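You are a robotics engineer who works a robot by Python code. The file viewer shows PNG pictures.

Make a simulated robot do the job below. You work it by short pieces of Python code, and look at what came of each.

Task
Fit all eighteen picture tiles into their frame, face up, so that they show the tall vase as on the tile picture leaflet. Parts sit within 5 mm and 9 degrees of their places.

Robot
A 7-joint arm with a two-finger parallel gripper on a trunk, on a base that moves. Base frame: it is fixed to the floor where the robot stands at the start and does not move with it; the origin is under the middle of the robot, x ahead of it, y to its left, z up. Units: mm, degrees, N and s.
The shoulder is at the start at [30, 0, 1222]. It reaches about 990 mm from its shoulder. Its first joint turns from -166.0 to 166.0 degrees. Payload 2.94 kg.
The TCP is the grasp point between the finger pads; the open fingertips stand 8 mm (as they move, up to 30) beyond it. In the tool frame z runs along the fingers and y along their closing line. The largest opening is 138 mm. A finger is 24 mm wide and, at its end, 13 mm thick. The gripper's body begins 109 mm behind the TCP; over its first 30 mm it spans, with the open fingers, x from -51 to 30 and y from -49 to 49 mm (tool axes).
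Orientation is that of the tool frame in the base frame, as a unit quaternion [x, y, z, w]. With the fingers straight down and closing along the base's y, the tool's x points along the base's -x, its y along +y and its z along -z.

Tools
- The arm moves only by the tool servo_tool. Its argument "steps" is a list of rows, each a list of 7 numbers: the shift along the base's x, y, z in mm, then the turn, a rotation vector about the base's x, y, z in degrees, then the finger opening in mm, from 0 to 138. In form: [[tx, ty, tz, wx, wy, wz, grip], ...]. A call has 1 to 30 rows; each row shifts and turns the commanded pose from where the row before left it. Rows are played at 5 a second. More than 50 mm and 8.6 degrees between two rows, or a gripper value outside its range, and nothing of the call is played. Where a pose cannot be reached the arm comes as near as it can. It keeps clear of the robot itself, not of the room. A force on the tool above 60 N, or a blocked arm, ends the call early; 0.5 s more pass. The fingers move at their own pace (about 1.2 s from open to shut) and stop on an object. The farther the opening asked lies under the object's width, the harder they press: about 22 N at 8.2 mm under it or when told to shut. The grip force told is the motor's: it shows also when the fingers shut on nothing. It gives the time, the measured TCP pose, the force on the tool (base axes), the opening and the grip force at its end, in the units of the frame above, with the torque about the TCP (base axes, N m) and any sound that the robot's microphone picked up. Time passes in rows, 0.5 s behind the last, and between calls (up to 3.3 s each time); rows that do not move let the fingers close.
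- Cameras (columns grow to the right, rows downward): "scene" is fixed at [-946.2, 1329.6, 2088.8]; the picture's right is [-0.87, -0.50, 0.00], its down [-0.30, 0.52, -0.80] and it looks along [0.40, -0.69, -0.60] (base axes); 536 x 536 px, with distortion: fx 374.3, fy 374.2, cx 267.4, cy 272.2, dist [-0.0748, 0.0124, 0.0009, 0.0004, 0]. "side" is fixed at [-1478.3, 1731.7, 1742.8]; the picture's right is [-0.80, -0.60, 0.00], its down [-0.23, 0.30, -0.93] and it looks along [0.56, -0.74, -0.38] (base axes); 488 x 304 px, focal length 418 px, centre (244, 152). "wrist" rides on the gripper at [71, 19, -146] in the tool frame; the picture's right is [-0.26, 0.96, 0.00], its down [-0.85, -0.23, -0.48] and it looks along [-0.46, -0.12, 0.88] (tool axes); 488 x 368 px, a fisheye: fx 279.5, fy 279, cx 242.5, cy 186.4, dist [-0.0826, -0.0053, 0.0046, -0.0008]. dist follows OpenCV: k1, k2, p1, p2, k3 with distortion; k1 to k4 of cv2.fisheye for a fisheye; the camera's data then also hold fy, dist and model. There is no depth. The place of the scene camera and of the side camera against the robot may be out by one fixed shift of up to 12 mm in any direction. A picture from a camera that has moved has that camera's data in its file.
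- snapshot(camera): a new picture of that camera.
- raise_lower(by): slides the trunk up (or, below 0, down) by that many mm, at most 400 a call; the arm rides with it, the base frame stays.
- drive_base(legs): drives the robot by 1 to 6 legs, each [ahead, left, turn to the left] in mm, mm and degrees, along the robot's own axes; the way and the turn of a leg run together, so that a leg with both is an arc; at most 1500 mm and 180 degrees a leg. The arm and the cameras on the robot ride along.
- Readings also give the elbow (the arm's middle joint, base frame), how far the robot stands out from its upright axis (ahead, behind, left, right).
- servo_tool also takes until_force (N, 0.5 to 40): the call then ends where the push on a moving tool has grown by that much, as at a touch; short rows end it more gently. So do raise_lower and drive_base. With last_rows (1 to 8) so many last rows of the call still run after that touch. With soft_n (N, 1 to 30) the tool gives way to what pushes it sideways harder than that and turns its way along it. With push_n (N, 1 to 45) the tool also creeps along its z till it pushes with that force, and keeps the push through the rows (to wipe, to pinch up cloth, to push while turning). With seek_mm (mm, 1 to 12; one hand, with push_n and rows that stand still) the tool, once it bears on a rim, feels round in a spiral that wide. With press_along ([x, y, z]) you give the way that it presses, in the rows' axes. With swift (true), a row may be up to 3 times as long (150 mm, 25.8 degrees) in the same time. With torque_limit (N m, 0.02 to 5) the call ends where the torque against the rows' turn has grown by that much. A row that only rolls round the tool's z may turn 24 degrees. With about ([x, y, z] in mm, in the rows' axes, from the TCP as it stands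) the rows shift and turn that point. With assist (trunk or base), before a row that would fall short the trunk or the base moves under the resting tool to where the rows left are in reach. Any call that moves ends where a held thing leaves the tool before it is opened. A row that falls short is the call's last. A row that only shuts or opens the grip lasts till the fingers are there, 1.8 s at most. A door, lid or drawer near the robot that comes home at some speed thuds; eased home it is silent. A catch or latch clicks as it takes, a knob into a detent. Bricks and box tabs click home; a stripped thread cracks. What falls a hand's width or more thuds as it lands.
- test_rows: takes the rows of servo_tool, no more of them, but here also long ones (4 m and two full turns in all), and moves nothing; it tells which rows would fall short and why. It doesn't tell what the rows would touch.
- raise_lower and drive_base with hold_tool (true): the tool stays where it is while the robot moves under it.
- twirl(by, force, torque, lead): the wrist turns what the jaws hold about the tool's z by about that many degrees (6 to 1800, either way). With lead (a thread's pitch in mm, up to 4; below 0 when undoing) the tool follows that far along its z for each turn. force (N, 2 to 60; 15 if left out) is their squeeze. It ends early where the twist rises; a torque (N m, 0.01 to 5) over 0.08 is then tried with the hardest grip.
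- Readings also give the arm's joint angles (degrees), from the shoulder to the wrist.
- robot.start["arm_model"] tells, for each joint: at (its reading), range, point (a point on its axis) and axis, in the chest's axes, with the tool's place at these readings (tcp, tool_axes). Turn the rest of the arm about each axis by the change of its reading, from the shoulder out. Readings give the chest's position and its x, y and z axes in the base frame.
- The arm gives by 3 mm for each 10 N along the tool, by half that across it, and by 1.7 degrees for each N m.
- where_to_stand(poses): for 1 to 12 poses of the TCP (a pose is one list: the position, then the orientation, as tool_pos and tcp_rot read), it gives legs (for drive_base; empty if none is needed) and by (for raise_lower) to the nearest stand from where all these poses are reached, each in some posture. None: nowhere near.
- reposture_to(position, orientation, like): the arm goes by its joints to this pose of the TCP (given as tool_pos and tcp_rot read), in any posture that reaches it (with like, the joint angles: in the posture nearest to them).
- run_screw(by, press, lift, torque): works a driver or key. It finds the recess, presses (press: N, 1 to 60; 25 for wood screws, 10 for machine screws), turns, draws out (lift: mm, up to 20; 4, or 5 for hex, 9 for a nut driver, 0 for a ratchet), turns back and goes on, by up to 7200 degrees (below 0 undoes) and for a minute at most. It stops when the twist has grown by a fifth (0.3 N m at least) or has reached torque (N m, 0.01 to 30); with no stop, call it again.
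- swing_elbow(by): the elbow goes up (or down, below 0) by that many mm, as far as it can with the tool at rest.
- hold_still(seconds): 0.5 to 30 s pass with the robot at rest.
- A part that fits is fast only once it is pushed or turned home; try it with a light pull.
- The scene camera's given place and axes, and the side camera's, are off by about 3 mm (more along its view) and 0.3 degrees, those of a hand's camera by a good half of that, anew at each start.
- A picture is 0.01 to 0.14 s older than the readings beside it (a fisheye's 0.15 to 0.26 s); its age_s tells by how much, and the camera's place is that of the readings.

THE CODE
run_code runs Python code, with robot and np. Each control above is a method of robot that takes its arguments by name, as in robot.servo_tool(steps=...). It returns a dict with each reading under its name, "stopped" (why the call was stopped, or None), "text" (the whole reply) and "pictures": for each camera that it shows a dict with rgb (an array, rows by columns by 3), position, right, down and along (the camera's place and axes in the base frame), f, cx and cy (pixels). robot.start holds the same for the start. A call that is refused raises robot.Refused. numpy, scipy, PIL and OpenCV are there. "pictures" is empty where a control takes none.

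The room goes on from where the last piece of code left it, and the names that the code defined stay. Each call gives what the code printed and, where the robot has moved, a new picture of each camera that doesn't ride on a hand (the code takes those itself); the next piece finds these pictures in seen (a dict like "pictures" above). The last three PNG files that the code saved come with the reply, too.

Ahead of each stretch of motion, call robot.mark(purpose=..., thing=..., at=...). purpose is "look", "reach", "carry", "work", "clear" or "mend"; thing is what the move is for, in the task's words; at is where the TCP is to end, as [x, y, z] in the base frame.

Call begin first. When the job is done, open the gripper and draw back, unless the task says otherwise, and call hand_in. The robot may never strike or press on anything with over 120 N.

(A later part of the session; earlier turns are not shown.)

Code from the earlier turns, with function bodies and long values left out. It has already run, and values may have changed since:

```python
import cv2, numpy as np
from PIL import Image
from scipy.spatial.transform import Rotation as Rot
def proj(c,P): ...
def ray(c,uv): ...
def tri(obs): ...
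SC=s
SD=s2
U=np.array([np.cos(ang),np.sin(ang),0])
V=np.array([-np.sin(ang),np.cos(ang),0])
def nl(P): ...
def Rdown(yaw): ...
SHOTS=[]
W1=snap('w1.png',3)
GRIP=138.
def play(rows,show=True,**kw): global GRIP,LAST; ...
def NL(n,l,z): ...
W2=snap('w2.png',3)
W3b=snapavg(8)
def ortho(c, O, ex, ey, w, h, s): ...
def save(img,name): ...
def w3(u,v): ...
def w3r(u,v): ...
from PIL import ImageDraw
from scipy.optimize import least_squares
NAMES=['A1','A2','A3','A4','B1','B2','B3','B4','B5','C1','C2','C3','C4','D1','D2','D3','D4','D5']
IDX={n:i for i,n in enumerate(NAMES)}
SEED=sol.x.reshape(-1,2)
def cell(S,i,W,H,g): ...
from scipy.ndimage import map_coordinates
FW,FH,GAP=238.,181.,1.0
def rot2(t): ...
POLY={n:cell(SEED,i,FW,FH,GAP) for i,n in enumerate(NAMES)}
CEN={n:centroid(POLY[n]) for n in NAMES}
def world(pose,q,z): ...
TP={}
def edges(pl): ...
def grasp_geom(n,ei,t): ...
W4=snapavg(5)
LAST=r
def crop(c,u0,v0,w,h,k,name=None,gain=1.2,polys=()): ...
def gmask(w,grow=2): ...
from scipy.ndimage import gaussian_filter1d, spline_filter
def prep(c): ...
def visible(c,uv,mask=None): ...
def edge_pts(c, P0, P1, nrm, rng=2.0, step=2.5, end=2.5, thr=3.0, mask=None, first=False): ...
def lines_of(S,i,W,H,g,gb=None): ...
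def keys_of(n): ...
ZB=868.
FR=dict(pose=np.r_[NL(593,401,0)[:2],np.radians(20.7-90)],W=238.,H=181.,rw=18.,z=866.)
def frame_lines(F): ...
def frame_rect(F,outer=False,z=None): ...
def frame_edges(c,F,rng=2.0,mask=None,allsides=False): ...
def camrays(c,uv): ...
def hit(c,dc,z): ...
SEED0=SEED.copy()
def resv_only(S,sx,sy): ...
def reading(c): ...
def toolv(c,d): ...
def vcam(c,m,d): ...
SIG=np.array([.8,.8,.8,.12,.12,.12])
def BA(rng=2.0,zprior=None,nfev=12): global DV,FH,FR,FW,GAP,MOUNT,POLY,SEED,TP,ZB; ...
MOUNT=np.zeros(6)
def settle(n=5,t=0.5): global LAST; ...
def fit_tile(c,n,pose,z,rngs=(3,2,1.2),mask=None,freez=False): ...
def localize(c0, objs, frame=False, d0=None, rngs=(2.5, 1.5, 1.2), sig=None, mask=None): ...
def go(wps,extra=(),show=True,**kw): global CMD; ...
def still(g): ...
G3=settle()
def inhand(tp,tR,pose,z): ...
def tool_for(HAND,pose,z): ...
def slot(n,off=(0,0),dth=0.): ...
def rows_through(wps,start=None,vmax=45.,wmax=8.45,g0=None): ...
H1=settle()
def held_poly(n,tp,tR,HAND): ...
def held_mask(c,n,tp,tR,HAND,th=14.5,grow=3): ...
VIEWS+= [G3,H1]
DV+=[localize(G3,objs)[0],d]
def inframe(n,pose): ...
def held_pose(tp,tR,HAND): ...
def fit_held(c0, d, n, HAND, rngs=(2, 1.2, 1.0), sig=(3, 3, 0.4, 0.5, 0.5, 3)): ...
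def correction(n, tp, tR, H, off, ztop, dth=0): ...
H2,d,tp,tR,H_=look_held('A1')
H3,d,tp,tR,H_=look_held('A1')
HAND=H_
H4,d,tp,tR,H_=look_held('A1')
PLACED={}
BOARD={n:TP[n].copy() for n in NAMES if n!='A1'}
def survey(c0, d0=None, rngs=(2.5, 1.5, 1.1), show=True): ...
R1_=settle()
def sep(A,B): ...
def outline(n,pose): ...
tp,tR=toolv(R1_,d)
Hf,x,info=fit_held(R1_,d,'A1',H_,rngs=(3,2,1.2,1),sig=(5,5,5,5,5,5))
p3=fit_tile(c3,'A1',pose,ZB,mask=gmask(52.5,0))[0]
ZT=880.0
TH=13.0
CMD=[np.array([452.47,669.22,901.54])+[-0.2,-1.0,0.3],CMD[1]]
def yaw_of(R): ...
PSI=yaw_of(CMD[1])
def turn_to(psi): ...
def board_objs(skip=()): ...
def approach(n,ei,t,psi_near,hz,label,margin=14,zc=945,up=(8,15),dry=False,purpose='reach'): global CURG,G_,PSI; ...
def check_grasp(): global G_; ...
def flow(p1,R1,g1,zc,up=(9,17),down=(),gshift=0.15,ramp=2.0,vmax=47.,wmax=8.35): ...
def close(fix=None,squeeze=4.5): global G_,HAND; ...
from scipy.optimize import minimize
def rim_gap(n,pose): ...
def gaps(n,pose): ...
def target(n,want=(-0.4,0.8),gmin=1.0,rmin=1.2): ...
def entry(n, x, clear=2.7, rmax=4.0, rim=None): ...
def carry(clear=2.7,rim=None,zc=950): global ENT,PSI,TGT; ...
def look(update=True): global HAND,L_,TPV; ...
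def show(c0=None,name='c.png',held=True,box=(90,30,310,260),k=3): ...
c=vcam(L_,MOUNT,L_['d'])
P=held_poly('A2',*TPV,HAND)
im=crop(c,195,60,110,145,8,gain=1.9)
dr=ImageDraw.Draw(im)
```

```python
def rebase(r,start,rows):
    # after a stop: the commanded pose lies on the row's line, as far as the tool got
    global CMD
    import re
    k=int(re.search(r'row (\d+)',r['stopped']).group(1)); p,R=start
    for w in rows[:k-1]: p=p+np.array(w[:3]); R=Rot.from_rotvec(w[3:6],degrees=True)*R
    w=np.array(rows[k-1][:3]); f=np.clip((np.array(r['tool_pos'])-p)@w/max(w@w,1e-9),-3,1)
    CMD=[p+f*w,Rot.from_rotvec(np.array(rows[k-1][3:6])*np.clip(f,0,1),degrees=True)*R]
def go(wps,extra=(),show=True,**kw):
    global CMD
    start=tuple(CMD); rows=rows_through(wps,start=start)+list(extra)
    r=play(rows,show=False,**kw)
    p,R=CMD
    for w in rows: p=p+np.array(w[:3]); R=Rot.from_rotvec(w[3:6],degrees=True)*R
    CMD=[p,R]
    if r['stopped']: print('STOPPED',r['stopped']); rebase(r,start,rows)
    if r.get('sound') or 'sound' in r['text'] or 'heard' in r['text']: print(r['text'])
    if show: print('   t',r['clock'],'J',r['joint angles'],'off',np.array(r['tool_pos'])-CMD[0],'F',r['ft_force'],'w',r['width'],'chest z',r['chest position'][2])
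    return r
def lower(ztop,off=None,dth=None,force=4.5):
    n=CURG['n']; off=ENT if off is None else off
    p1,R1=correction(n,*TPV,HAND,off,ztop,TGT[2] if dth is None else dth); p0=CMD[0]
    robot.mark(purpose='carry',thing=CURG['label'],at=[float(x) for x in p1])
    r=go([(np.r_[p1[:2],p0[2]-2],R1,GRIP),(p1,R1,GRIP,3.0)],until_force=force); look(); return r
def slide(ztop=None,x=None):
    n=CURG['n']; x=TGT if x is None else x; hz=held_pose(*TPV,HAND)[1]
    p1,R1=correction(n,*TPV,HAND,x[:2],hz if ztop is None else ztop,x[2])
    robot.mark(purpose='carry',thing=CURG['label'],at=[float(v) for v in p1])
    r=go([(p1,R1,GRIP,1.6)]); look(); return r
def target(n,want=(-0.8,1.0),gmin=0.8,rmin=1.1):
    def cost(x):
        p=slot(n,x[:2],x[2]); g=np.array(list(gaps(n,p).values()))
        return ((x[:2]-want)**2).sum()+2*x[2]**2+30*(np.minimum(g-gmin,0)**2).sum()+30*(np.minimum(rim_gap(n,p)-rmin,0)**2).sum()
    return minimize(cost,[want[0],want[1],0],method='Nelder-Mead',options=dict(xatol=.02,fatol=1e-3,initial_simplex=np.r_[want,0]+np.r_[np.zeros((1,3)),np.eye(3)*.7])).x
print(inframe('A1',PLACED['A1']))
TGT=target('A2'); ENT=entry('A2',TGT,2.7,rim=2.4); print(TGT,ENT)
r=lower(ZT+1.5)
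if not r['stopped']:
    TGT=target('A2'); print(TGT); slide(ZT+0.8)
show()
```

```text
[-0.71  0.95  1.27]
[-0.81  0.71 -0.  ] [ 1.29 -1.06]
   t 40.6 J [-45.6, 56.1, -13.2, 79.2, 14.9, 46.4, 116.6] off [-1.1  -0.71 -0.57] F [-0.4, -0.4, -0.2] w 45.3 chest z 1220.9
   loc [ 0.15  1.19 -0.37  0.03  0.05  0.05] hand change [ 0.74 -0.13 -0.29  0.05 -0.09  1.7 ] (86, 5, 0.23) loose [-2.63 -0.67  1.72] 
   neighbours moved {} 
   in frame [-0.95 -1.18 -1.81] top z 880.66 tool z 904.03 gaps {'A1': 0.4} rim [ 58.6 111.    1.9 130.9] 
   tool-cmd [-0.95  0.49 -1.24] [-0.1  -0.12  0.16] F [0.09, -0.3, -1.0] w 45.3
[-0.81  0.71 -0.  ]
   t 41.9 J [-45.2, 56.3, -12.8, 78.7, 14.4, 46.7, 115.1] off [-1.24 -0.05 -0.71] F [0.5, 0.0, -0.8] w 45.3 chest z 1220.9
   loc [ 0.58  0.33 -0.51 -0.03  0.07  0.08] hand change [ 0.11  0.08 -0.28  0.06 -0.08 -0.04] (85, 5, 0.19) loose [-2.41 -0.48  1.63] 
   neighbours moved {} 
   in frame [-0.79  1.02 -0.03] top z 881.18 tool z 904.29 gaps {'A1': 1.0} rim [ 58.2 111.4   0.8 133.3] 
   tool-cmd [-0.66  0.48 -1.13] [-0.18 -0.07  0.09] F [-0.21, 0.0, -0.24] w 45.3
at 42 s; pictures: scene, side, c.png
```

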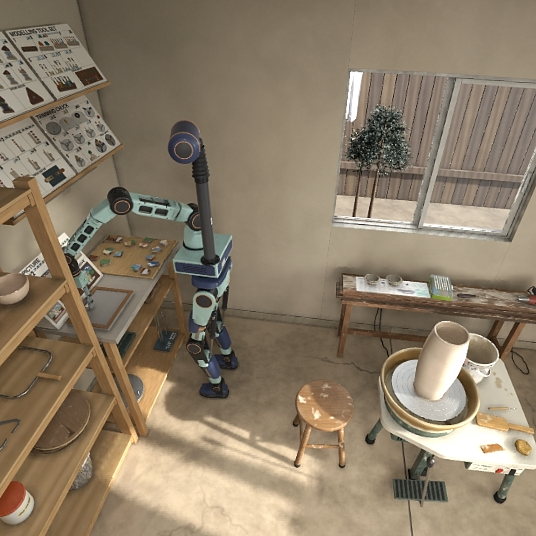

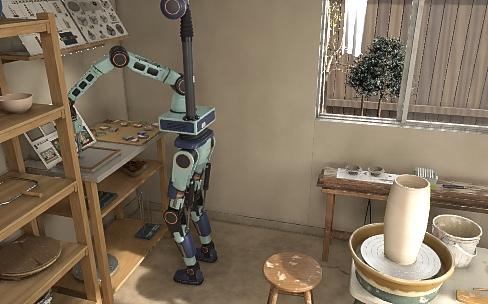

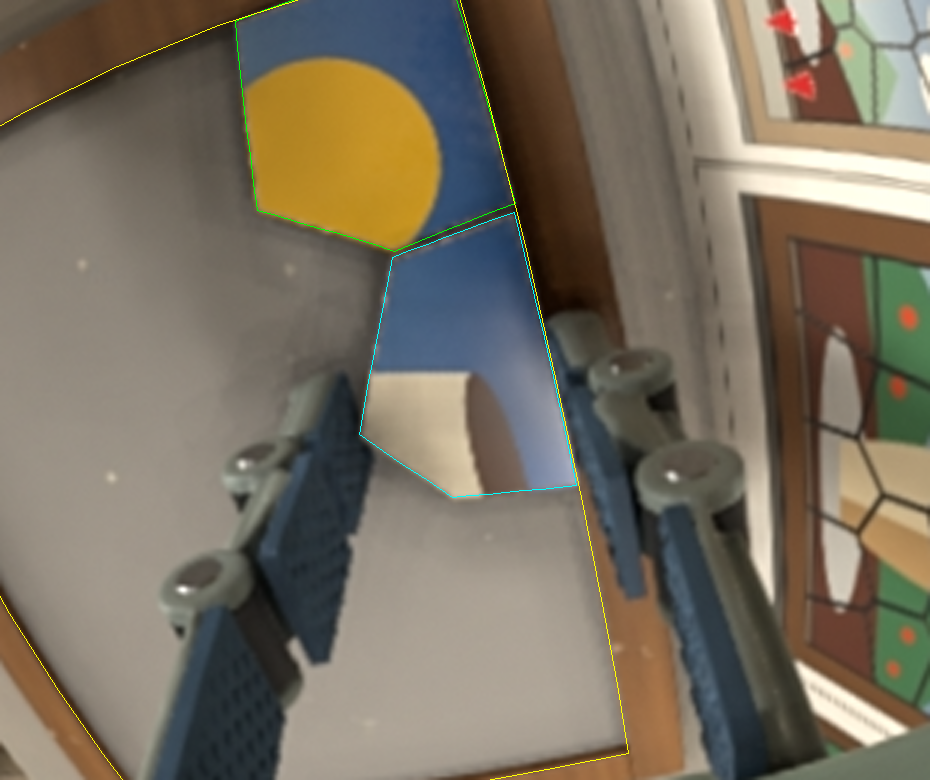

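```python
WN=L_['rgb'][60:120,60:140].reshape(-1,3).mean(0); print(WN); WN=WN/np.linalg.norm(WN)
E1=np.cross(WN,[0,1,0]); E1/=np.linalg.norm(E1); E2=np.cross(WN,E1); CB=np.stack([WN,E1,E2])
def prep2(c):
    if 'sp2' not in c:
        f=c['rgb'].astype(np.float32)@CB.T.astype(np.float32); c['sp2']=[spline_filter(f[...,k],3) for k in range(3)]
    return c
_prep=prep
def prep(c): return prep2(_prep(c))
for c in SHOTS:
    if 'sp' in c: prep2(c)
edge_lum=edge_pts
def edge_tile(c,P0,P1,nrm,rng=2.0,step=2.5,end=2.5,mask=None,dbg=False):
    none=(np.zeros((0,2)),np.zeros(0),np.zeros(0)); L=np.linalg.norm(P1-P0)
    if L<2*end+1: return none
    t=(P1-P0)/L; a=np.linspace(end+1,L-end-1,max(1,int((L-2*end)/step))); B=P0+a[:,None]*t
    if ((B-c['position'])@c['along']).min()<20: return none
    u0=proj(c,B); ut=proj(c,B+t)-u0; un=proj(c,B+nrm)-u0; tl=np.linalg.norm(ut,axis=1)
    pxmm=np.abs(ut[:,0]*un[:,1]-ut[:,1]*un[:,0])/tl; ok=visible(c,u0,mask)&(pxmm>0.3)
    if not ok.any(): return none
    B,u0,ut,un,pxmm=B[ok],u0[ok],ut[ok],un[ok],pxmm[ok]
    ss=np.arange(-7,7.01,0.125); off=ss[None,:]/pxmm[:,None]; prof=0
    for dt in(-1.4,-.7,0,.7,1.4):
        uv=(u0[:,None]+un[:,None]*off[...,None]+ut[:,None]*dt).reshape(-1,2)
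        prof=prof+np.stack([map_coordinates(sp,[uv[:,1],uv[:,0]],order=3,prefilter=False,mode='nearest') for sp in c['sp2']],1).reshape(len(B),len(ss),3)/5
    if dbg: return ss,prof
    g=gaussian_filter1d(prof,2.5,axis=1,order=1)/0.125; sig=np.clip(rng*pxmm,1.0,4.5); out=[]
    for i in range(len(B)):
        w=(ss>-3.2-sig[i]*.6)&(ss<-1.5-sig[i]*.6); pin=prof[i,w].mean(0); ch=np.linalg.norm(pin[1:]); pri=np.exp(-.5*(ss/sig[i])**2)
        def peak(f,cap,thr):
            pk=np.r_[False,(f[1:-1]>f[:-2])&(f[1:-1]>=f[2:]),False]; sc_=np.where(pk&(f>thr),np.minimum(f,cap)*pri,0); k=sc_.argmax()
            if sc_[k]<=0 or abs(ss[k])>1.6*sig[i]: return None
            return ss[k]+0.0625*(f[k-1]-f[k+1])/(f[k-1]-2*f[k]+f[k+1]),f[k]
        p_=peak(-(g[i,:,1:]@(pin[1:]/max(ch,1e-6))),15,4.0) if ch>12 else None
        if p_ is not None: out.append((i,p_[0]/pxmm[i],1.0 if p_[1]>7 else 1.5,1)); continue
        bright=pin[0]>prof[i,(ss>1)&(ss<3),0].mean()
        p_=peak(g[i,:,0]*(-1 if bright else 1),35,5.0)
        if p_ is not None: out.append((i,p_[0]/pxmm[i]-(WL if bright else -0.05),1.4,0))
    if not out: return none
    o=np.array(out); i=o[:,0].astype(int)
    return u0[i]+un[i]*o[:,1:2],o[:,2]/pxmm[i],o[:,3]
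WL=0.25
c=vcam(L_,MOUNT,L_['d']); P=held_poly('A2',*TPV,HAND); t,nr,L=edges(P[:,:2])
for i in range(5):
    ss,prof=edge_tile(c,P[i],P[(i+1)%5],np.r_[nr[i],0],mask=gmask(45,0),dbg=True); j=len(prof)//4
    print(i,len(prof)); print(prof[max(0,j-2):j+3].mean(0)[24:90:4].T.round().astype(int))
```

```text
[87.66 79.31 70.03]
0 9
[[152 153 153 154 155 156 157 159 158 155 150 147 146 147 148 149 150]
 [ -5  -5  -5  -5  -5  -5  -4  -3  -1   0   1   2   3   4   4   5   5]
 [  1   1   1   1   1   1   1   1   0   0   0   0   0  -1  -1  -1  -1]]
1 11
[[134 133 133 132 133 132 129 121 106  88  70  57  52  51  53  55  58]
 [ 28  28  27  27  25  24  21  18  14  10   7   5   4   4   5   5   5]
 [  1   1   2   2   2   2   2   2   1   1   1   1   1   0   0   0   0]]
2 8
[[ 90  89  89  92  98 105 110 106  93  77  65  63  68  77  83  86  86]
 [ 36  35  33  30  26  21  15   9   4   0  -1   1   5  10  16  22  27]
 [  0   0   0   1   1   1   2   2   2   2   2   2   2   2   1   1   1]]
3 13
[[116 116 116 116 118 121 124 126 122 112 100  91  86  84  84  86  89]
 [ 38  38  37  36  34  31  27  22  17  12   8   5   3   2   2   2   2]
 [ -1  -1  -1  -1  -1   0   0   0   0   0   0   0   0   0   0   0  -1]]
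4 8
[[174 173 172 171 170 169 164 155 142 127 112 103  98  95  93  92  92]
 [ -3  -3  -3  -3  -3  -2  -1  -1   0   1   2   3   4   4   5   5   6]
 [ -2  -2  -2  -2  -2  -2  -2  -2  -1  -1  -1  -1  -1  -1  -1  -1  -1]]
at 42 s; pictures: none, as the robot has not moved
```

```python
def tile_edges(c,n,pose,z,rng=2.0,mask=None):
    P=world(pose,POLY[n]-CEN[n],z); ks=keys_of(n); t,nr,L=edges(P[:,:2]); out=[]
    for i in range(len(P)):
        uv,res,gm=edge_tile(c,P[i],P[(i+1)%len(P)],np.r_[nr[i],0],rng,mask=mask)
        if len(uv): out.append(np.c_[uv,res,gm,np.full(len(uv),ks[i])])
    return np.concatenate(out) if out else np.zeros((0,5))
GA2=[c for c in SHOTS if 'd' in c and 'held' not in c]; print(len(GA2),[c['width'] for c in GA2])
GA2[0]['on_board']=[n for n in NAMES if n!='A1']
VIEWS.append(GA2[0]); DV.append(GA2[0]['d'])
for c in (R1_,L_):
    c['on_board']=[]
R1_['mask']=R1_['mask']|held_mask(vcam(R1_,MOUNT,np.zeros(6)),'A1',*reading(R1_),Hf)
WL=0.5
for rng in (1.5,1.2):
    o_=BA(rng)
    # residual by edge kind
    rs={0:[],1:[]}
    for v,c0 in enumerate(VIEWS):
        c=vcam(c0,MOUNT,DV[v])
        for n in c0.get('on_board',NAMES):
            e=tile_edges(c,n,TP[n],ZB,1.2)
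            if len(e)>3:
                N,o=lines_of(SEED,IDX[n],FW,FH,GAP); k=e[:,4].astype(int); q=(hit(c,camrays(c,e[:,:2]),ZB)-TP[n][:2])@rot2(TP[n][2])+CEN[n]; rr=(q*N[k]).sum(1)-o[k]
                for f in(0,1): rs[f]+=list(rr[e[:,3]==f])
    print({f:(len(v),np.percentile(v,[25,50,75]).round(2)) for f,v in rs.items()})
print(MOUNT); print(np.array(DV))
```

```text
2 [59.7, 45.3]
pts 4418 mad px 0.106 W,H,gap,z [231.36 175.98   0.66 868.95] +- [1.06 0.92 0.11 0.87] frame [421.49 571.99  -1.21 235.34 178.8   18.46 870.08] 20.95 +- [0.62 0.66 0.   0.62 0.56 0.39 0.91]
{0: (1124, array([-0.27, -0.08,  0.1 ])), 1: (2822, array([-0.14,  0.01,  0.15]))}
pts 4359 mad px 0.105 W,H,gap,z [231.49 176.09   0.67 868.92] +- [1.06 0.93 0.11 0.87] frame [421.49 571.99  -1.21 235.39 178.87  18.41 870.07] 20.95 +- [0.62 0.66 0.   0.63 0.57 0.39 0.91]
{0: (1127, array([-0.27, -0.07,  0.11])), 1: (2822, array([-0.13,  0.01,  0.15]))}
[ 0.38 -0.06  0.   -0.1  -0.19  0.03]
[[-0.74 -0.3   0.92  0.03 -0.09  0.03]
 [ 0.19 -3.03 -0.09 -0.16  0.28  0.17]
 [-0.31  0.44  0.31  0.18 -0.25 -0.03]
 [-0.02  0.62  1.18  0.04 -0.06 -0.04]
 [ 0.05 -0.23  0.18  0.03 -0.04  0.01]
 [-0.17  1.17 -0.67 -0.07 -0.1  -0.02]
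 [ 0.09  0.16 -0.31  0.02 -0.04 -0.05]
 [ 0.38 -0.62 -0.81 -0.03  0.03  0.05]]
at 42 s; pictures: none, as the robot has not moved
```

```python
import inspect
def BA(rng=2.0,nfev=12):
    global SEED,FW,FH,GAP,ZB,MOUNT,DV,POLY,TP,FR
    obs=[];fobs=[]
    for v,c0 in enumerate(VIEWS):
        c=vcam(c0,MOUNT,DV[v])
        for n in c0.get('on_board',NAMES):
            e=tile_edges(c,n,TP[n],ZB,rng)
            if len(e)>3: obs.append((v,n,camrays(c,e[:,:2]),e[:,2],e[:,4].astype(int)))
        if c0.get('use_frame',True):
            e=frame_edges(c,FR,rng*1.5)
            if len(e)>3: fobs.append((v,camrays(c,e[:,:2]),e[:,2],e[:,4].astype(int)))
    sig=np.array([c.get('sig',SIG) for c in VIEWS])
    x0=np.r_[SEED.ravel(),FW,FH,GAP,ZB,MOUNT,np.concatenate([TP[n] for n in NAMES]),FR['pose'],FR['W'],FR['H'],FR['rw'],FR['z'],np.concatenate(DV)]
    def unpack(x):
        return x[:36].reshape(-1,2),x[36],x[37],x[38],x[39],x[40:46],x[46:100].reshape(-1,3),dict(pose=x[100:103],W=x[103],H=x[104],rw=x[105],z=x[106]),x[107:].reshape(-1,6)
    def res(x,split=False):
        S,W,H,g,z,m,tp,F,dv=unpack(x); cs=[vcam(c,m,d) for c,d in zip(VIEWS,dv)]; r=[]
        LN={n:lines_of(S,IDX[n],W,H,g) for n in NAMES}
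        for v,n,dc,mm,k in obs:
            p=tp[IDX[n]]; q=(hit(cs[v],dc,z)-p[:2])@rot2(p[2])+CEN[n]; N,o=LN[n]
            r.append(((q*N[k]).sum(1)-o[k])/mm/0.3)
        N,o=frame_lines(F)
        for v,dc,mm,k in fobs:
            q=(hit(cs[v],dc,F['z'])-F['pose'][:2])@rot2(F['pose'][2]); r.append(((q*N[k]).sum(1)-o[k])/mm/0.3)
        if split: return r
        r=np.concatenate(r); r=np.sign(r)*np.sqrt(np.log1p(r*r))*0.7
        pri=[resv_only(S,W/238,H/181)/0.7,(S-SEED0).ravel()/5,m/np.array([.5,.5,.7,.25,.25,.25]),(dv/sig).ravel(),[(F['W']-W-1)/3,(F['H']-H-1)/3,((F['H']-H)-(F['W']-W))/1.0,(g-0.95)/0.02]]
        return np.concatenate([r]+pri)
    xs=np.ones(len(x0)); xs[48:100:3]=.03; xs[102]=.01
    s=least_squares(res,x0,x_scale=xs,max_nfev=nfev)
    SEED,FW,FH,GAP,ZB,MOUNT,tp,FR,dv=unpack(s.x); DV=list(dv); TP={n:tp[i].copy() for i,n in enumerate(NAMES)}
    POLY={n:cell(SEED,i,FW,FH,GAP) for i,n in enumerate(NAMES)}
    r=res(s.x,True)
    print('pts',sum(map(len,r)),'mad px',round(np.median(np.abs(np.concatenate(r)))*.3,3),'W,H,gap,z',s.x[36:40],'frame',s.x[100:107],round(np.degrees(s.x[102])+90,2))
WL=0.45
BA(1.3); BA(1.2)
for n in BOARD: BOARD[n]=TP[n].copy()
def fit_held(c0,d,n,HAND,rngs=(2,1.2,1.0),sig=(3,3,.4,.5,.5,3)):
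    tp,tR=toolv(c0,d); c=vcam(c0,MOUNT,d); mask=gmask(c0['width'],0); N,o=lines_of(SEED,IDX[n],FW,FH,GAP); ks=keys_of(n)
    x=np.zeros(6); mk=lambda x:(HAND[0]+x[:3],Rot.from_rotvec(x[3:],degrees=True)*HAND[1])
    for rng in rngs:
        H=mk(x); P=held_poly(n,tp,tR,H); t,nr,L=edges(P[:,:2]); E=[]
        for i in range(len(P)):
            uv,res_,gm=edge_tile(c,P[i],P[(i+1)%len(P)],np.r_[nr[i],0],rng,step=1.5,end=2,mask=mask)
            if len(uv): E.append(np.c_[uv,res_,np.full(len(uv),ks[i])])
        E=np.concatenate(E); k=E[:,3].astype(int); dr_=tR.inv().apply(ray(c,E[:,:2])); cp=tR.inv().apply(c['position']-tp)
        def res(x):
            H=mk(x); o_=H[1].inv().apply(cp-H[0]); dd=H[1].inv().apply(dr_); q=o_[:2]+dd[:,:2]*(-o_[2]/dd[:,2])[:,None]+CEN[n]
            r=((q*N[k]).sum(1)-o[k])/E[:,2]/0.4
            return np.r_[np.sign(r)*np.sqrt(np.log1p(r*r))*0.6,x/np.array(sig)]
        s=least_squares(res,x); x=s.x
    return mk(x),x,(len(E),len(set(k)),round(float(np.median(np.sqrt(np.expm1((s.fun[:-6]/.6)**2))))*.4,2))
Gc=GA2[1]; d,info=localize(Gc,board_objs()); tp,tR=toolv(Gc,d); pose=fit_tile(vcam(Gc,MOUNT,d),'A2',TP['A2'],ZB,mask=gmask(45.3,0))[0]; H0=inhand(tp,tR,pose,ZB); print(H0[0],H0[1].as_rotvec(degrees=True))
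for c0 in [Gc]+[c for c in SHOTS if c.get('held')=='A2']:
    print(fit_held(c0,c0['d'],'A2',H0,sig=(3,3,.01,.01,.01,3))[1:],fit_held(c0,c0['d'],'A2',H0,sig=(5,5,5,5,5,5))[1])
tp3,tR3=toolv(G3,DV[5]); p3=fit_tile(vcam(G3,MOUNT,DV[5]),'A1',p3,ZB,mask=gmask(52.5,0))[0]; H3_=inhand(tp3,tR3,p3,ZB); print(H3_[0],H3_[1].as_rotvec(degrees=True))
for c0 in [G3,H1,H2,H3,H4,R1_]:
    print(fit_held(c0,np.zeros(6),'A1',H3_,sig=(3,3,.01,.01,.01,3))[1:],fit_held(c0,np.zeros(6),'A1',H3_,sig=(5,5,5,5,5,5))[1])
```

```text
pts 4362 mad px 0.106 W,H,gap,z [233.9  178.22   0.94 868.98] frame [421.52 571.96  -1.21 235.6  179.04  18.26 870.2 ] 20.95
pts 4359 mad px 0.106 W,H,gap,z [233.89 178.22   0.94 868.99] frame [421.51 571.96  -1.21 235.59 179.02  18.28 870.18] 20.95
[ 6.05  5.52 23.24] [  0.22 179.97   0.16]
(array([-0.01, -0.01, -0.  , -0.  , -0.  ,  0.06]), (83, 5, 0.16)) [ 0.41  0.18 -1.64 -1.98  0.79 -0.36]
(array([-0.22, -0.05,  0.  , -0.  ,  0.  , -0.18]), (81, 5, 0.15)) [-0.22 -0.12  0.03 -2.23  0.43 -0.09]
(array([-0.11, -0.06, -0.  , -0.  ,  0.  ,  0.13]), (83, 5, 0.18)) [ 0.11  0.03 -0.85 -1.77  0.69 -0.1 ]
(array([-0.07, -0.03, -0.  , -0.  , -0.  ,  0.15]), (82, 5, 0.14)) [ 0.17  0.07 -0.92 -1.68  0.52 -0.1 ]
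[-11.53  -3.91  20.16] [-179.86   -0.06    0.21]
(array([-0.01,  0.01,  0.  , -0.  ,  0.  ,  0.05]), (99, 5, 0.13)) [-0.07 -0.08  0.1  -0.78  0.19 -0.08]
(array([-0.11,  0.04,  0.  ,  0.  ,  0.  ,  0.08]), (98, 5, 0.12)) [-0.19  0.05  0.12  0.27  0.12  0.2 ]
(array([-0.1 ,  0.02, -0.  ,  0.  ,  0.  ,  0.17]), (99, 5, 0.11)) [ 0.02  0.05 -0.27  0.21  0.3   0.2 ]
(array([-0.08,  0.02, -0.  ,  0.  ,  0.  ,  0.13]), (99, 5, 0.1)) [ 0.04  0.05 -0.28  0.17  0.29  0.14]
(array([-0.1 ,  0.  , -0.  ,  0.  ,  0.  ,  0.13]), (98, 5, 0.1)) [ 0.    0.03 -0.24  0.15  0.26  0.13]
(array([ 1.11,  0.6 ,  0.  , -0.  ,  0.  , -1.63]), (117, 5, 0.82)) [-0.17  0.28  3.52  0.58  0.22 -0.35]
at 42 s; pictures: none, as the robot has not moved
```

```python
for c0 in [R1_]+[c for c in SHOTS if c.get('held')=='A2']:
    d,info=localize(c0,{},frame=True); m=gmask(c0['width'],0) if c0 is R1_ else None
    p,z,inf=fit_tile(vcam(c0,MOUNT,d),'A1',PLACED['A1'],ZT,freez=True,mask=m); print(d,info,inframe('A1',p),round(z,2),inf)
    for zz in (879,880): print('     ',zz,inframe('A1',fit_tile(vcam(c0,MOUNT,d),'A1',PLACED['A1'],zz,mask=m)[0]))
```

```text
[ 1.06 -0.02  0.91 -0.03 -0.05  0.04] (85, 0.08) [-0.57  0.61  0.94] 879.21 (67, 0.09, 5)
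      879 [-0.67  0.64  0.95]
      880 [-0.18  0.51  0.93]
[ 0.75  0.68  0.87  0.01 -0.15  0.08] (102, 0.11) [-0.91  0.59  1.18] 879.41 (67, 0.08, 5)
      879 [-0.92  0.56  1.17]
      880 [-0.91  0.62  1.16]
[ 0.1   1.01 -0.03  0.08  0.01  0.05] (89, 0.07) [-0.81  0.63  1.09] 879.37 (59, 0.07, 4)
      879 [-0.83  0.59  1.1 ]
      880 [-0.78  0.7   1.04]
[ 0.52  0.13 -0.09  0.04  0.01  0.09] (90, 0.07) [-0.82  0.72  1.1 ] 879.37 (59, 0.09, 4)
      879 [-0.84  0.69  1.1 ]
      880 [-0.79  0.77  1.04]
at 42 s; pictures: none, as the robot has not moved
```

```python
ZT=879.35; TH=12.8; HAND=H0
PLACED['A1']=slot('A1',(-0.82,0.66),1.1)
def target(n,want=(-0.8,0.9),gmin=1.3,rmin=1.15):
    def cost(x):
        p=slot(n,x[:2],x[2]); g=np.array(list(gaps(n,p).values()))
        return ((x[:2]-want)**2).sum()+2*x[2]**2+30*(np.minimum(g-gmin,0)**2).sum()+30*(np.minimum(rim_gap(n,p)-rmin,0)**2).sum()
    return minimize(cost,[want[0],want[1],0],method='Nelder-Mead',options=dict(xatol=.02,fatol=1e-3,initial_simplex=np.r_[want,0]+np.r_[np.zeros((1,3)),np.eye(3)*.7])).x
def look(update=True,fresh=True):
    global L_,HAND,TPV
    n=CURG['n']
    if fresh:
        c0=settle(5); tp,tR=reading(c0)
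        c0['mask']=c0['mask']|held_mask(vcam(c0,MOUNT,np.zeros(6)),n,tp,tR,HAND,th=13.5); c0['on_board']=[]
    else: c0=L_
    d,P=survey(c0); c0['d']=d; c0['held']=n; L_=c0
    mv={m:inframe(m,P[m])-inframe(m,PLACED[m]) for m in P}
    if update: PLACED.update(P)
    loose=fit_held(c0,d,n,HAND,rngs=(2.5,1.5,1.2),sig=(5,5,5,5,5,5))[1]
    HAND,x,info2=fit_held(c0,d,n,HAND,rngs=(2.5,1.5,1.0),sig=(2,2,.05,.05,.05,2)); tp,tR=toolv(c0,d); TPV=(tp,tR); hp,hz=held_pose(tp,tR,HAND)
    c0['placed']={m:p.copy() for m,p in PLACED.items()}
    print('   hand change',x[[0,1,5]],info2,'loose z,tilt',loose[2:5].round(1),'neighbours moved',{m:v.round(1).tolist() for m,v in mv.items() if np.abs(v).max()>0.35},
      '\n   in frame',inframe(n,hp),'top z %.2f tool z %.2f'%(hz,tp[2]),'gaps',{m:round(float(g),1) for m,g in gaps(n,hp).items() if g<8},'rim',[float(g) for g in rim_gap(n,hp).round(1) if g<12],'\n   tool-cmd',tp-CMD[0],(tR*CMD[1].inv()).as_rotvec(degrees=True),'loc',d[:3],'F',LAST['mean force'],'w',LAST['width'])
def release(by=9):
    global L_
    n=CURG['n']; hp,hz=held_pose(*TPV,HAND)
    robot.mark(purpose='clear',thing=CURG['label'],at=[float(v) for v in CMD[0]])
    r=go([],extra=[still(CURG['gw']+by)],show=False)
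    c0=settle(5); c0['mask']=gmask(c0['width'],1); c0['on_board']=[]
    d,P=survey(c0); c=vcam(c0,MOUNT,d)
    p,z,inf=fit_tile(c,n,hp,ZT,rngs=(3,2,1.2),mask=gmask(c0['width'],0)); pf,zf,_=fit_tile(c,n,p,ZT,rngs=(1.5,1.2),mask=gmask(c0['width'],0),freez=True)
    old=dict(PLACED); PLACED.update(P); PLACED[n]=p; c0['d']=d; L_=c0; c0['placed']={m:q.copy() for m,q in PLACED.items()}
    mv={m:inframe(m,P[m])-inframe(m,old[m]) for m in P}
    print(n,'let go from',inframe(n,hp),'drop %.1f'%(hz-ZT),'-> in frame',inframe(n,p),'free z %.1f'%zf,inf,'gaps',{m:round(float(g),1) for m,g in gaps(n,p).items() if g<8},'rim',[float(g) for g in rim_gap(n,p).round(1) if g<12],'neighbours moved',{m:v.round(1).tolist() for m,v in mv.items() if np.abs(v).max()>0.35},'F',LAST['mean force'])
look(fresh=False); TGT=target('A2'); print(TGT)
hp,hz=held_pose(*TPV,HAND)
p1,R1=correction('A2',*TPV,HAND,TGT[:2],ZT+0.4,TGT[2]); print(p1-CMD[0])
```

```text
hand change [-0.07 -0.03  0.15] (82, 5, 0.14) loose z,tilt [-0.9 -1.7  0.5] neighbours moved {} 
   in frame [-0.82  1.04  0.94] top z 881.45 tool z 904.69 gaps {'A1': 1.9} rim [-0.2] 
   tool-cmd [-0.71  0.29 -0.72] [-0.11 -0.12  0.11] loc [ 0.53  0.14 -0.11] F [-0.21, 0.0, -0.24] w 45.3
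[-0.8   0.21 -0.  ]
[-0.88 -0.27 -1.7 ]
at 42 s; pictures: none, as the robot has not moved
```

```python
slide(ZT+0.5,x=np.array([-0.9,0.45,0.]))
release(); show(held=False)
```

```text
t 43.1 J [-45.4, 56.4, -13.0, 78.8, 14.7, 46.6, 115.9] off [-1.54 -0.66  0.19] F [0.8, -1.7, -0.7] w 45.3 chest z 1220.9
   hand change [0.04 0.   0.  ] (83, 5, 0.14) loose z,tilt [-0.9 -1.7  0.4] neighbours moved {} 
   in frame [-0.78  0.56  0.1 ] top z 880.79 tool z 904.04 gaps {'A1': 1.8} rim [0.7] 
   tool-cmd [-0.55  0.19  0.23] [-0.16 -0.16  0.21] loc [0.89 0.95 0.04] F [-0.07, -0.18, -0.81] w 45.3
A2 let go from [-0.78  0.56  0.1 ] drop 1.4 -> in frame [-0.79  0.49  0.46] free z 878.9 (63, 0.13, 5) gaps {'A1': 1.8} rim [0.6] neighbours moved {} F [-0.1, -0.2, -0.1]
at 45 s; pictures: scene, side, c.png
```

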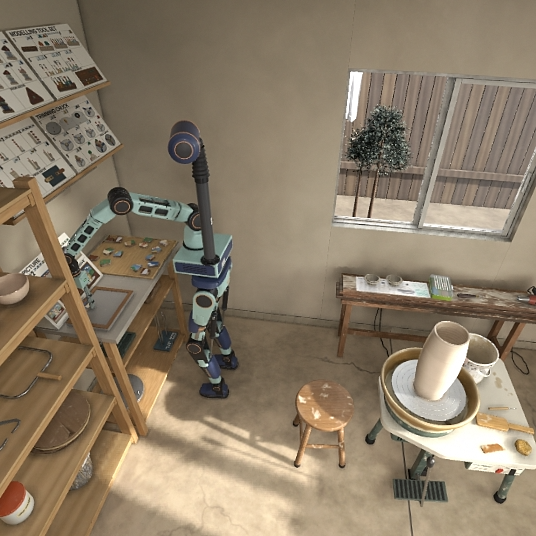

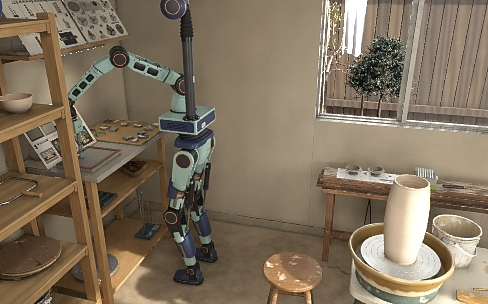

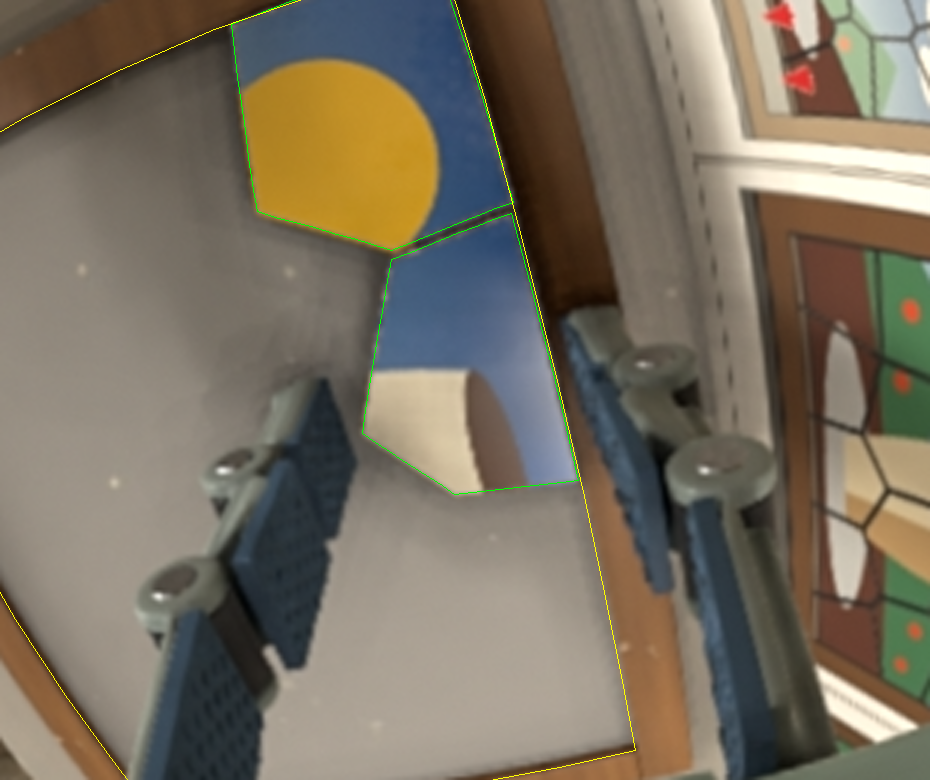

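```python
c4=vcam(W4,MOUNT,DV[2]); c1=vcam(W1,MOUNT,DV[0]); c2=vcam(W2,MOUNT,DV[1])
P,e=tri([(c4,w3(829,301)),(c2,w3(240,594))]); print(nl(P),P[2],e)
c3=vcam(prep(W3b),MOUNT,np.zeros(6))
# right edge as the meeting of two planes of sight
def plane(c,a,b): d=ray(c,[a,b]); n=np.cross(d[0],d[1]); n/=np.linalg.norm(n); return n,n@c['position']
pls=[plane(c4,w3(829,301),w3(1092,848)),plane(c3,w3r(1253,950),w3r(1262,335)),plane(c2,w3(240,594),w3(180,960))]
for z in (855,950,1050,1117):
    A=np.array([p[0][:2] for p in pls]); b=np.array([p[1]-p[0][2]*z for p in pls]); x=np.linalg.lstsq(A,b,rcond=None)[0]; print(z,nl(np.r_[x,0]),A@x-b)
def draw_pts(c,box,k,segs,name=None):
    im=crop(c,*box,k,gain=1.2); dr=ImageDraw.Draw(im)
    for P,col in segs:
        q=[tuple((x-np.array(box[:2])+.5)*k-.5) for x in proj(c,P)]; dr.line(q,fill=col)
    return im
s0=robot.start; p=np.array(s0['tool_pos']); Rq=Rot.from_quat(s0['tcp_rot'])
def boxsegs(p,R,x0,x1,y0,y1,z0,z1,col):
    out=[]
    for z in(z0,z1): out.append((p+R.apply([[x0,y0,z],[x1,y0,z],[x1,y1,z],[x0,y1,z],[x0,y0,z]]),col))
    return out
segs=boxsegs(p,Rq,-51,30,-49,49,-109,-139,(255,0,0))+boxsegs(p,Rq,-50,50,-50,50,-272,-272,(255,255,0))
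sheet=Image.new('RGB',(1400,900)); sheet.paste(draw_pts(SC,(170,135,70,90),10,segs),(0,0)); sheet.paste(draw_pts(SD,(160,10,70,90),10,segs),(700,0)); sheet.save('c.png')
```

```text
[722.06 150.5 ] 855.0511019259536 [array([-0.2, -0.2]), array([0. , 0.2])]
855 [722.86 150.56] [ 0.01  0.64 -0.64]
950 [777.28 151.58] [ 0.    0.47 -0.48]
1050 [834.55 152.65] [ 0.    0.3  -0.31]
1117 [872.93 153.37] [ 0.    0.19 -0.19]
at 45 s; pictures: c.png
```

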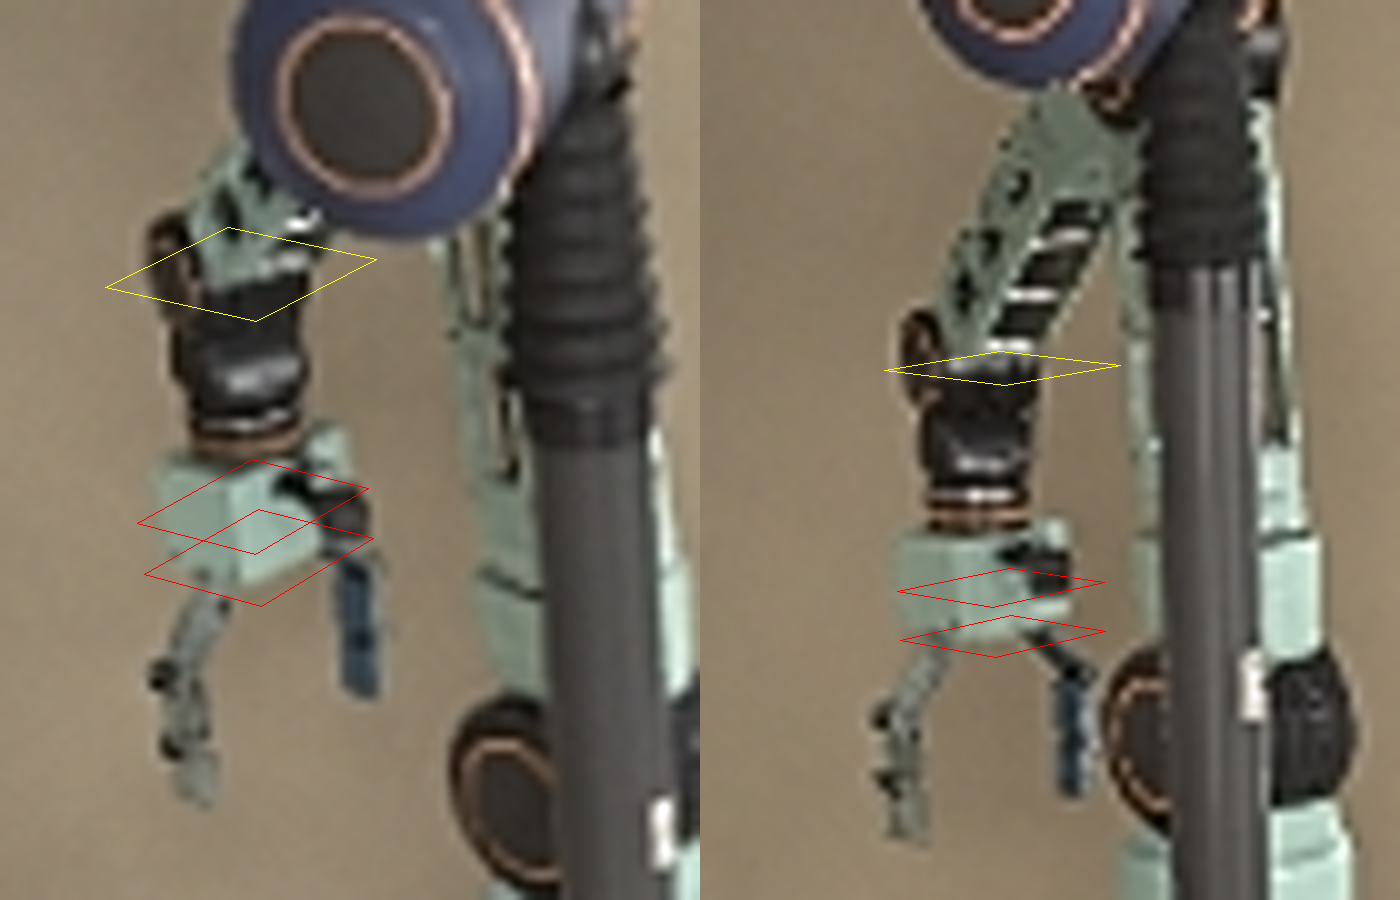

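```python
LF0=NL(722,150.5,853); LFu=(NL(875,153.4,1120)-LF0); LFh=np.linalg.norm(LFu); LFu/=LFh; LFv=Rot.from_euler('z',1.45,degrees=True).apply(V); LFv-=LFu*(LFv@LFu); LFv/=np.linalg.norm(LFv)
def hand_pts(w):
    P=[[x,y,z,0] for x in np.linspace(-51,30,4) for y in np.linspace(-49,49,5) for z in(-109,-130,-152,-175)]+[[71,19,-146,26]]+[[0,0,z,33] for z in(-190,-215,-240)]+[[0,0,-272,55]]
    P+=[[x,s*(w/2+26),z,0] for x in(-18,18) for s in(-1,1) for z in(-5,-30,-60)]+[[x,s*(w/2+13),30,0] for x in(-12,12) for s in(-1,1)]+[[0,0,30,38]]
    return np.array(P,float)
def room(wps):
    out=[1e9,1e9,1e9]
    for w in wps:
        H=hand_pts(w[2]); P=w[0]+w[1].apply(H[:,:3]); q=P-LF0
        a=np.clip(q@LFu,0,LFh); b=np.clip(q@LFv,0,425)
        out[0]=min(out[0],(np.linalg.norm(q-a[:,None]*LFu-b[:,None]*LFv,axis=1)-H[:,3]).min())
        out[1]=min(out[1],(612-P@V-H[:,3]).min()); out[2]=min(out[2],(955-P@U-H[:,3]).min())
    return np.round(out)
def flow(p1,R1,g1,zc,up=(9,17),down=(),gshift=0.15,ramp=2.0,vmax=47.,wmax=8.35,via=None,rspan=(0,1)):
    p0,R0_=CMD; g0=GRIP; wps=[]; z=p0[2]
    for u in up: z+=u; wps.append((np.r_[p0[:2],z],R0_,g0,60))
    z1=p1[2]+sum(down)
    if isinstance(R1,Rot): dw=(R1*R0_.inv()).as_rotvec(degrees=True)
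    else: dw=np.array(R1[1],float); R1=R1[0]
    rest=(R1*(Rot.from_rotvec(dw,degrees=True)*R0_).inv()).as_rotvec(degrees=True); A=np.linalg.norm(dw)
    ctrl=[p0[:2]]+([] if via is None else [np.asarray(v)[:2] for v in via])+[p1[:2]]
    tt=np.linspace(0,1,200)[:,None]; B=[np.tile(c,(200,1)) for c in ctrl]
    while len(B)>1: B=[B[i]*(1-tt)+B[i+1]*tt for i in range(len(B)-1)]
    B=B[0]; al=np.r_[0,np.cumsum(np.linalg.norm(np.diff(B,axis=0),axis=1))]; D=al[-1]
    for N in range(2,60):
        k=np.arange(N)+.5; w=np.minimum(1,np.minimum(k/ramp,(N-k)/(ramp+.5))); s=np.cumsum(w)/w.sum()
        wr=np.clip(np.minimum(k-rspan[0]*N,rspan[1]*N-k),0,1)
        if wr.sum()<=0: continue
        sr=np.cumsum(wr)/wr.sum()
        zz=z+(z1-z)*s+max(0,zc-(z+z1)/2)*np.abs(np.sin(np.pi*np.arange(1,N+1)/N))**0.7
        st=np.hypot(D*w/w.sum(),np.diff(np.r_[z,zz]))
        if st.max()<=vmax and (A*wr/wr.sum()).max()<=wmax: break
    zz[-1]=z1; kg=int(N*gshift)
    for i in range(N):
        xy=[np.interp(s[i]*D,al,B[:,j]) for j in(0,1)]
        wps.append((np.r_[xy,zz[i]],Rot.from_rotvec(rest*sr[i],degrees=True)*Rot.from_rotvec(dw*sr[i],degrees=True)*R0_,g1 if i>=kg else g0,60))
    z=z1
    for u in down: z-=u; wps.append((np.r_[p1[:2],z],R1,g1,60))
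    return wps
def checked(wps,minroom=10):
    rows=rows_through(wps,start=tuple(CMD)); rm=room(wps)
    t_=robot.test_rows(steps=rows)['text'] if len(rows)<=30 else 'too many rows'
    print('   rows',len(rows),'room to leaflet, shelves, wall',rm,t_)
    return 'every row is in reach' in t_ and rm.min()>=minroom
def approach(n,ei,t,psi_near,hz,label,margin=14,zc=945,up=(10,18),down=(15,9,4),dry=False,purpose='reach',bias=np.zeros(3),**kw):
    global PSI,CURG,G_
    gc,ga,gw=grasp_geom(n,ei,t); gw+=0.8; pw=world(BOARD[n],gc[None],0)[0]
    psi=np.degrees(ga+BOARD[n][2])-90; psi+=180*np.round((psi_near-psi)/180)
    pg=np.r_[pw[:2],ZB+hz]; g1=gw+margin
    if abs(g1-GRIP)<3.2: g1=GRIP if GRIP>g1-1.5 else GRIP+3.2
    wps=flow(pg+bias,turn_to(psi),g1,zc,up=up,down=down,**kw)
    print(n,'grasp',pg,'yaw %.1f w %.1f'%(psi,gw))
    if not checked(wps) or dry: return None
    robot.mark(purpose=purpose,thing=label,at=[float(x) for x in pg])
    r=go(wps); PSI=psi; CURG=dict(n=n,gw=gw,pg=pg,psi=psi,hz=hz,label=label,gc=gc)
    return check_grasp()
def carry(clear=3.0,rim=None,zc=950,dry=False,up=(9,18),**kw):
    global PSI,TGT,ENT
    n=CURG['n']; TGT=target(n); ENT=entry(n,TGT,clear,rim=rim)
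    ph,Rh=tool_for(HAND,slot(n,ENT,TGT[2]),ZT+TH+5); psi=yaw_of(Rh); psi=PSI+((psi-PSI+180)%360-180)
    if 'place_yaw' in CURG: psi+=360*np.round((CURG['place_yaw']-psi)/360)
    ph=np.r_[slot(n,ENT,TGT[2])[:2],ZT+TH+5]-Rdown(psi).apply(HAND[0])
    wps=flow(ph,turn_to(psi),GRIP,zc,up=up,down=(8,4),**kw)
    print(n,'target',TGT,'entry',ENT,'hover',ph,'yaw %.1f'%psi)
    if not checked(wps) or dry: return False
    robot.mark(purpose='carry',thing=CURG['label'],at=[float(x) for x in ph])
    r=go(wps); PSI=psi
    if r['stopped']: return False
    look(); return True
approach('A3',0,-3,106,23.3,'vase-rim tile (top row, third)',via=[NL(640,120,0),NL(700,55,0)],rspan=(0,0.95),dry=True)
```

```text
A3 grasp [780.64 370.72 892.29] yaw 106.3 w 52.4
   rows 29 room to leaflet, shelves, wall [10. 94. 35.] every row is in reach
at 45 s; pictures: scene, side
```

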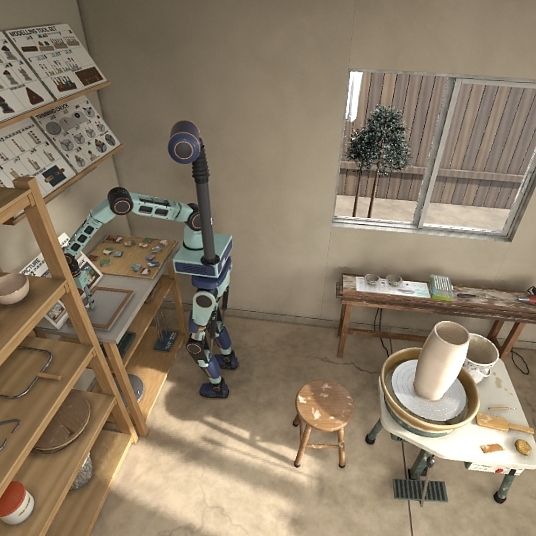

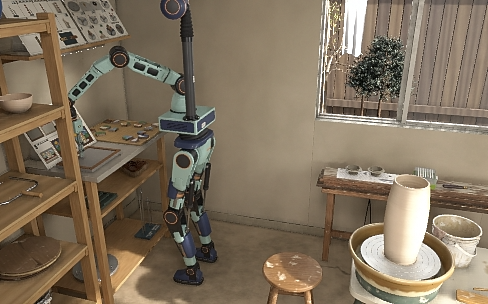

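```python
gc,ga,gw=grasp_geom('A3',0,1); pw=world(BOARD['A3'],gc[None],0)[0]
wps=flow(np.r_[pw[:2],ZB+23.3],turn_to(106.3),66,945,up=(10,18),down=(15,9,4),via=[NL(620,120,0),NL(690,30,0)],rspan=(0,0.95))
print([(nl(w[0]).round().tolist(),float(room([w])[0])) for w in wps[8:]])
rows=rows_through(wps,start=tuple(CMD)); print(len(rows))
```

```text
[([646.0, 282.0], 56.0), ([646.0, 259.0], 56.0), ([648.0, 235.0], 56.0), ([650.0, 212.0], 54.0), ([654.0, 190.0], 51.0), ([660.0, 167.0], 47.0), ([667.0, 145.0], 40.0), ([677.0, 124.0], 36.0), ([691.0, 106.0], 34.0), ([708.0, 90.0], 36.0), ([728.0, 79.0], 38.0), ([750.0, 72.0], 41.0), ([773.0, 70.0], 45.0), ([796.0, 71.0], 37.0), ([819.0, 74.0], 29.0), ([842.0, 80.0], 20.0), ([855.0, 83.0], 17.0), ([859.0, 85.0], 16.0), ([859.0, 85.0], 14.0), ([859.0, 85.0], 14.0), ([859.0, 85.0], 15.0)]
29
at 45 s; pictures: none, as the robot has not moved
```

```python
err=approach('A3',0,1,106,23.3,'vase-rim tile (top row, third)',via=[NL(620,120,0),NL(690,30,0)],rspan=(0,0.95))
crop(vcam(G_,MOUNT,G_['d']),0,0,488,320,2,'c.png',polys=[(world(BOARD[n],POLY[n]-CEN[n],ZB),(0,255,255)) for n in ('A3','D5','C4','C2')]);
```

```text
A3 grasp [781.76 366.88 892.29] yaw 106.3 w 52.4
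   rows 29 room to leaflet, shelves, wall [14. 94. 36.] every row is in reach
   t 50.9 J [8.4, 74.4, 27.4, 45.8, -29.0, 64.8, -74.4] off [-2.46 -0.38  1.81] F [0.2, 0.3, -0.5] w 66.0 chest z 1220.4
   loc [ 1.52 -0.95  0.91 -0.11 -0.02  0.14] (172, 0.16) error in tool axes [ 1.01  1.28 -2.72] tool-cmd [-0.94 -1.33  2.72] [0.12 0.12 0.05] tile [-0.    0.12 -0.  ] 868.8 (52, 0.11, 5) F [-0.31, -0.37, 0.04]
at 51 s; pictures: scene, side, c.png
```

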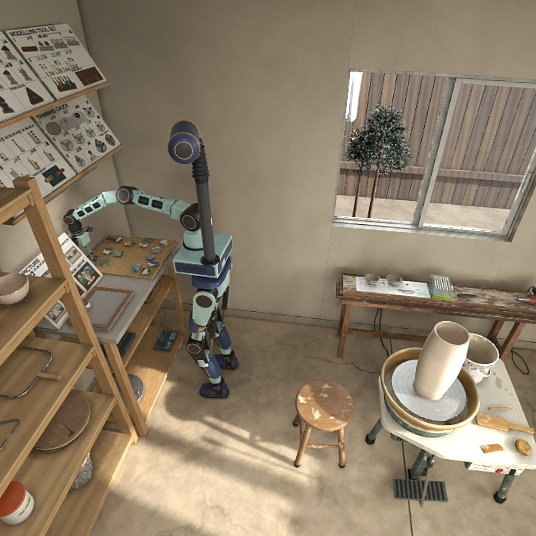

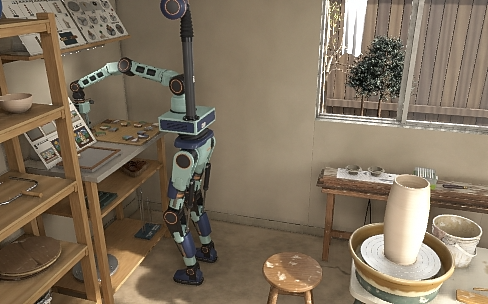

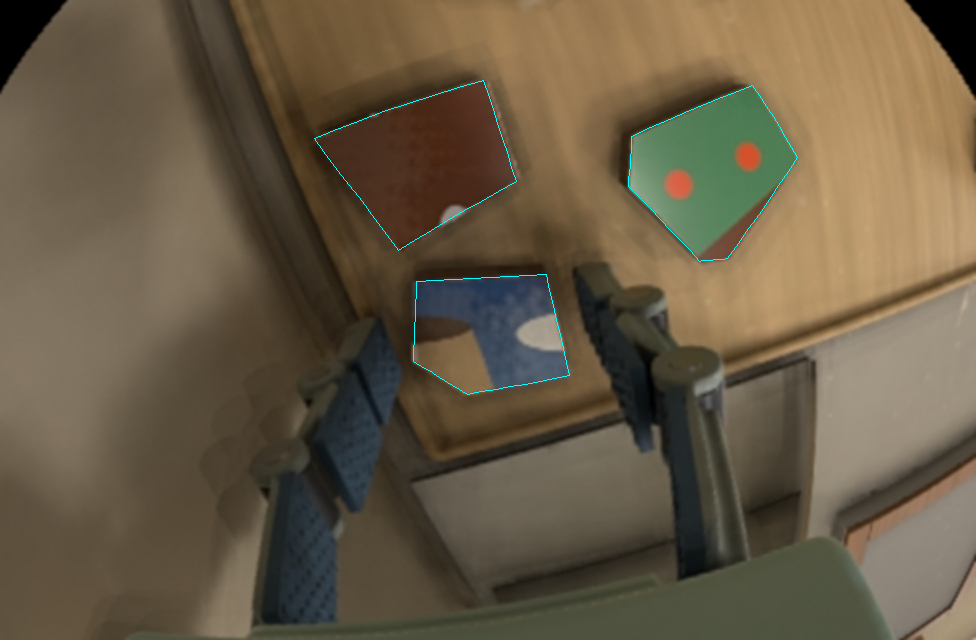

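```python
cg=vcam(G_,MOUNT,G_['d'])
sheet=Image.new('RGB',(1200,600)); sheet.paste(crop(cg,190,195,60,60,10,gain=1.8),(0,0)); sheet.paste(crop(c4,285,180,60,60,10,gain=1.5),(600,0)); sheet.save('c.png')
ims=[]
for z in (857,860,863):
    ims.append(np.concatenate([ortho(c,NL(915,145,z),-V,-U,50,50,8)*g for c,g in((cg,1.9),(c4,1.5),(c1,1.5))],1))
save(np.concatenate(ims,0),'d.png')
```

```text
at 51 s; pictures: c.png, d.png
```

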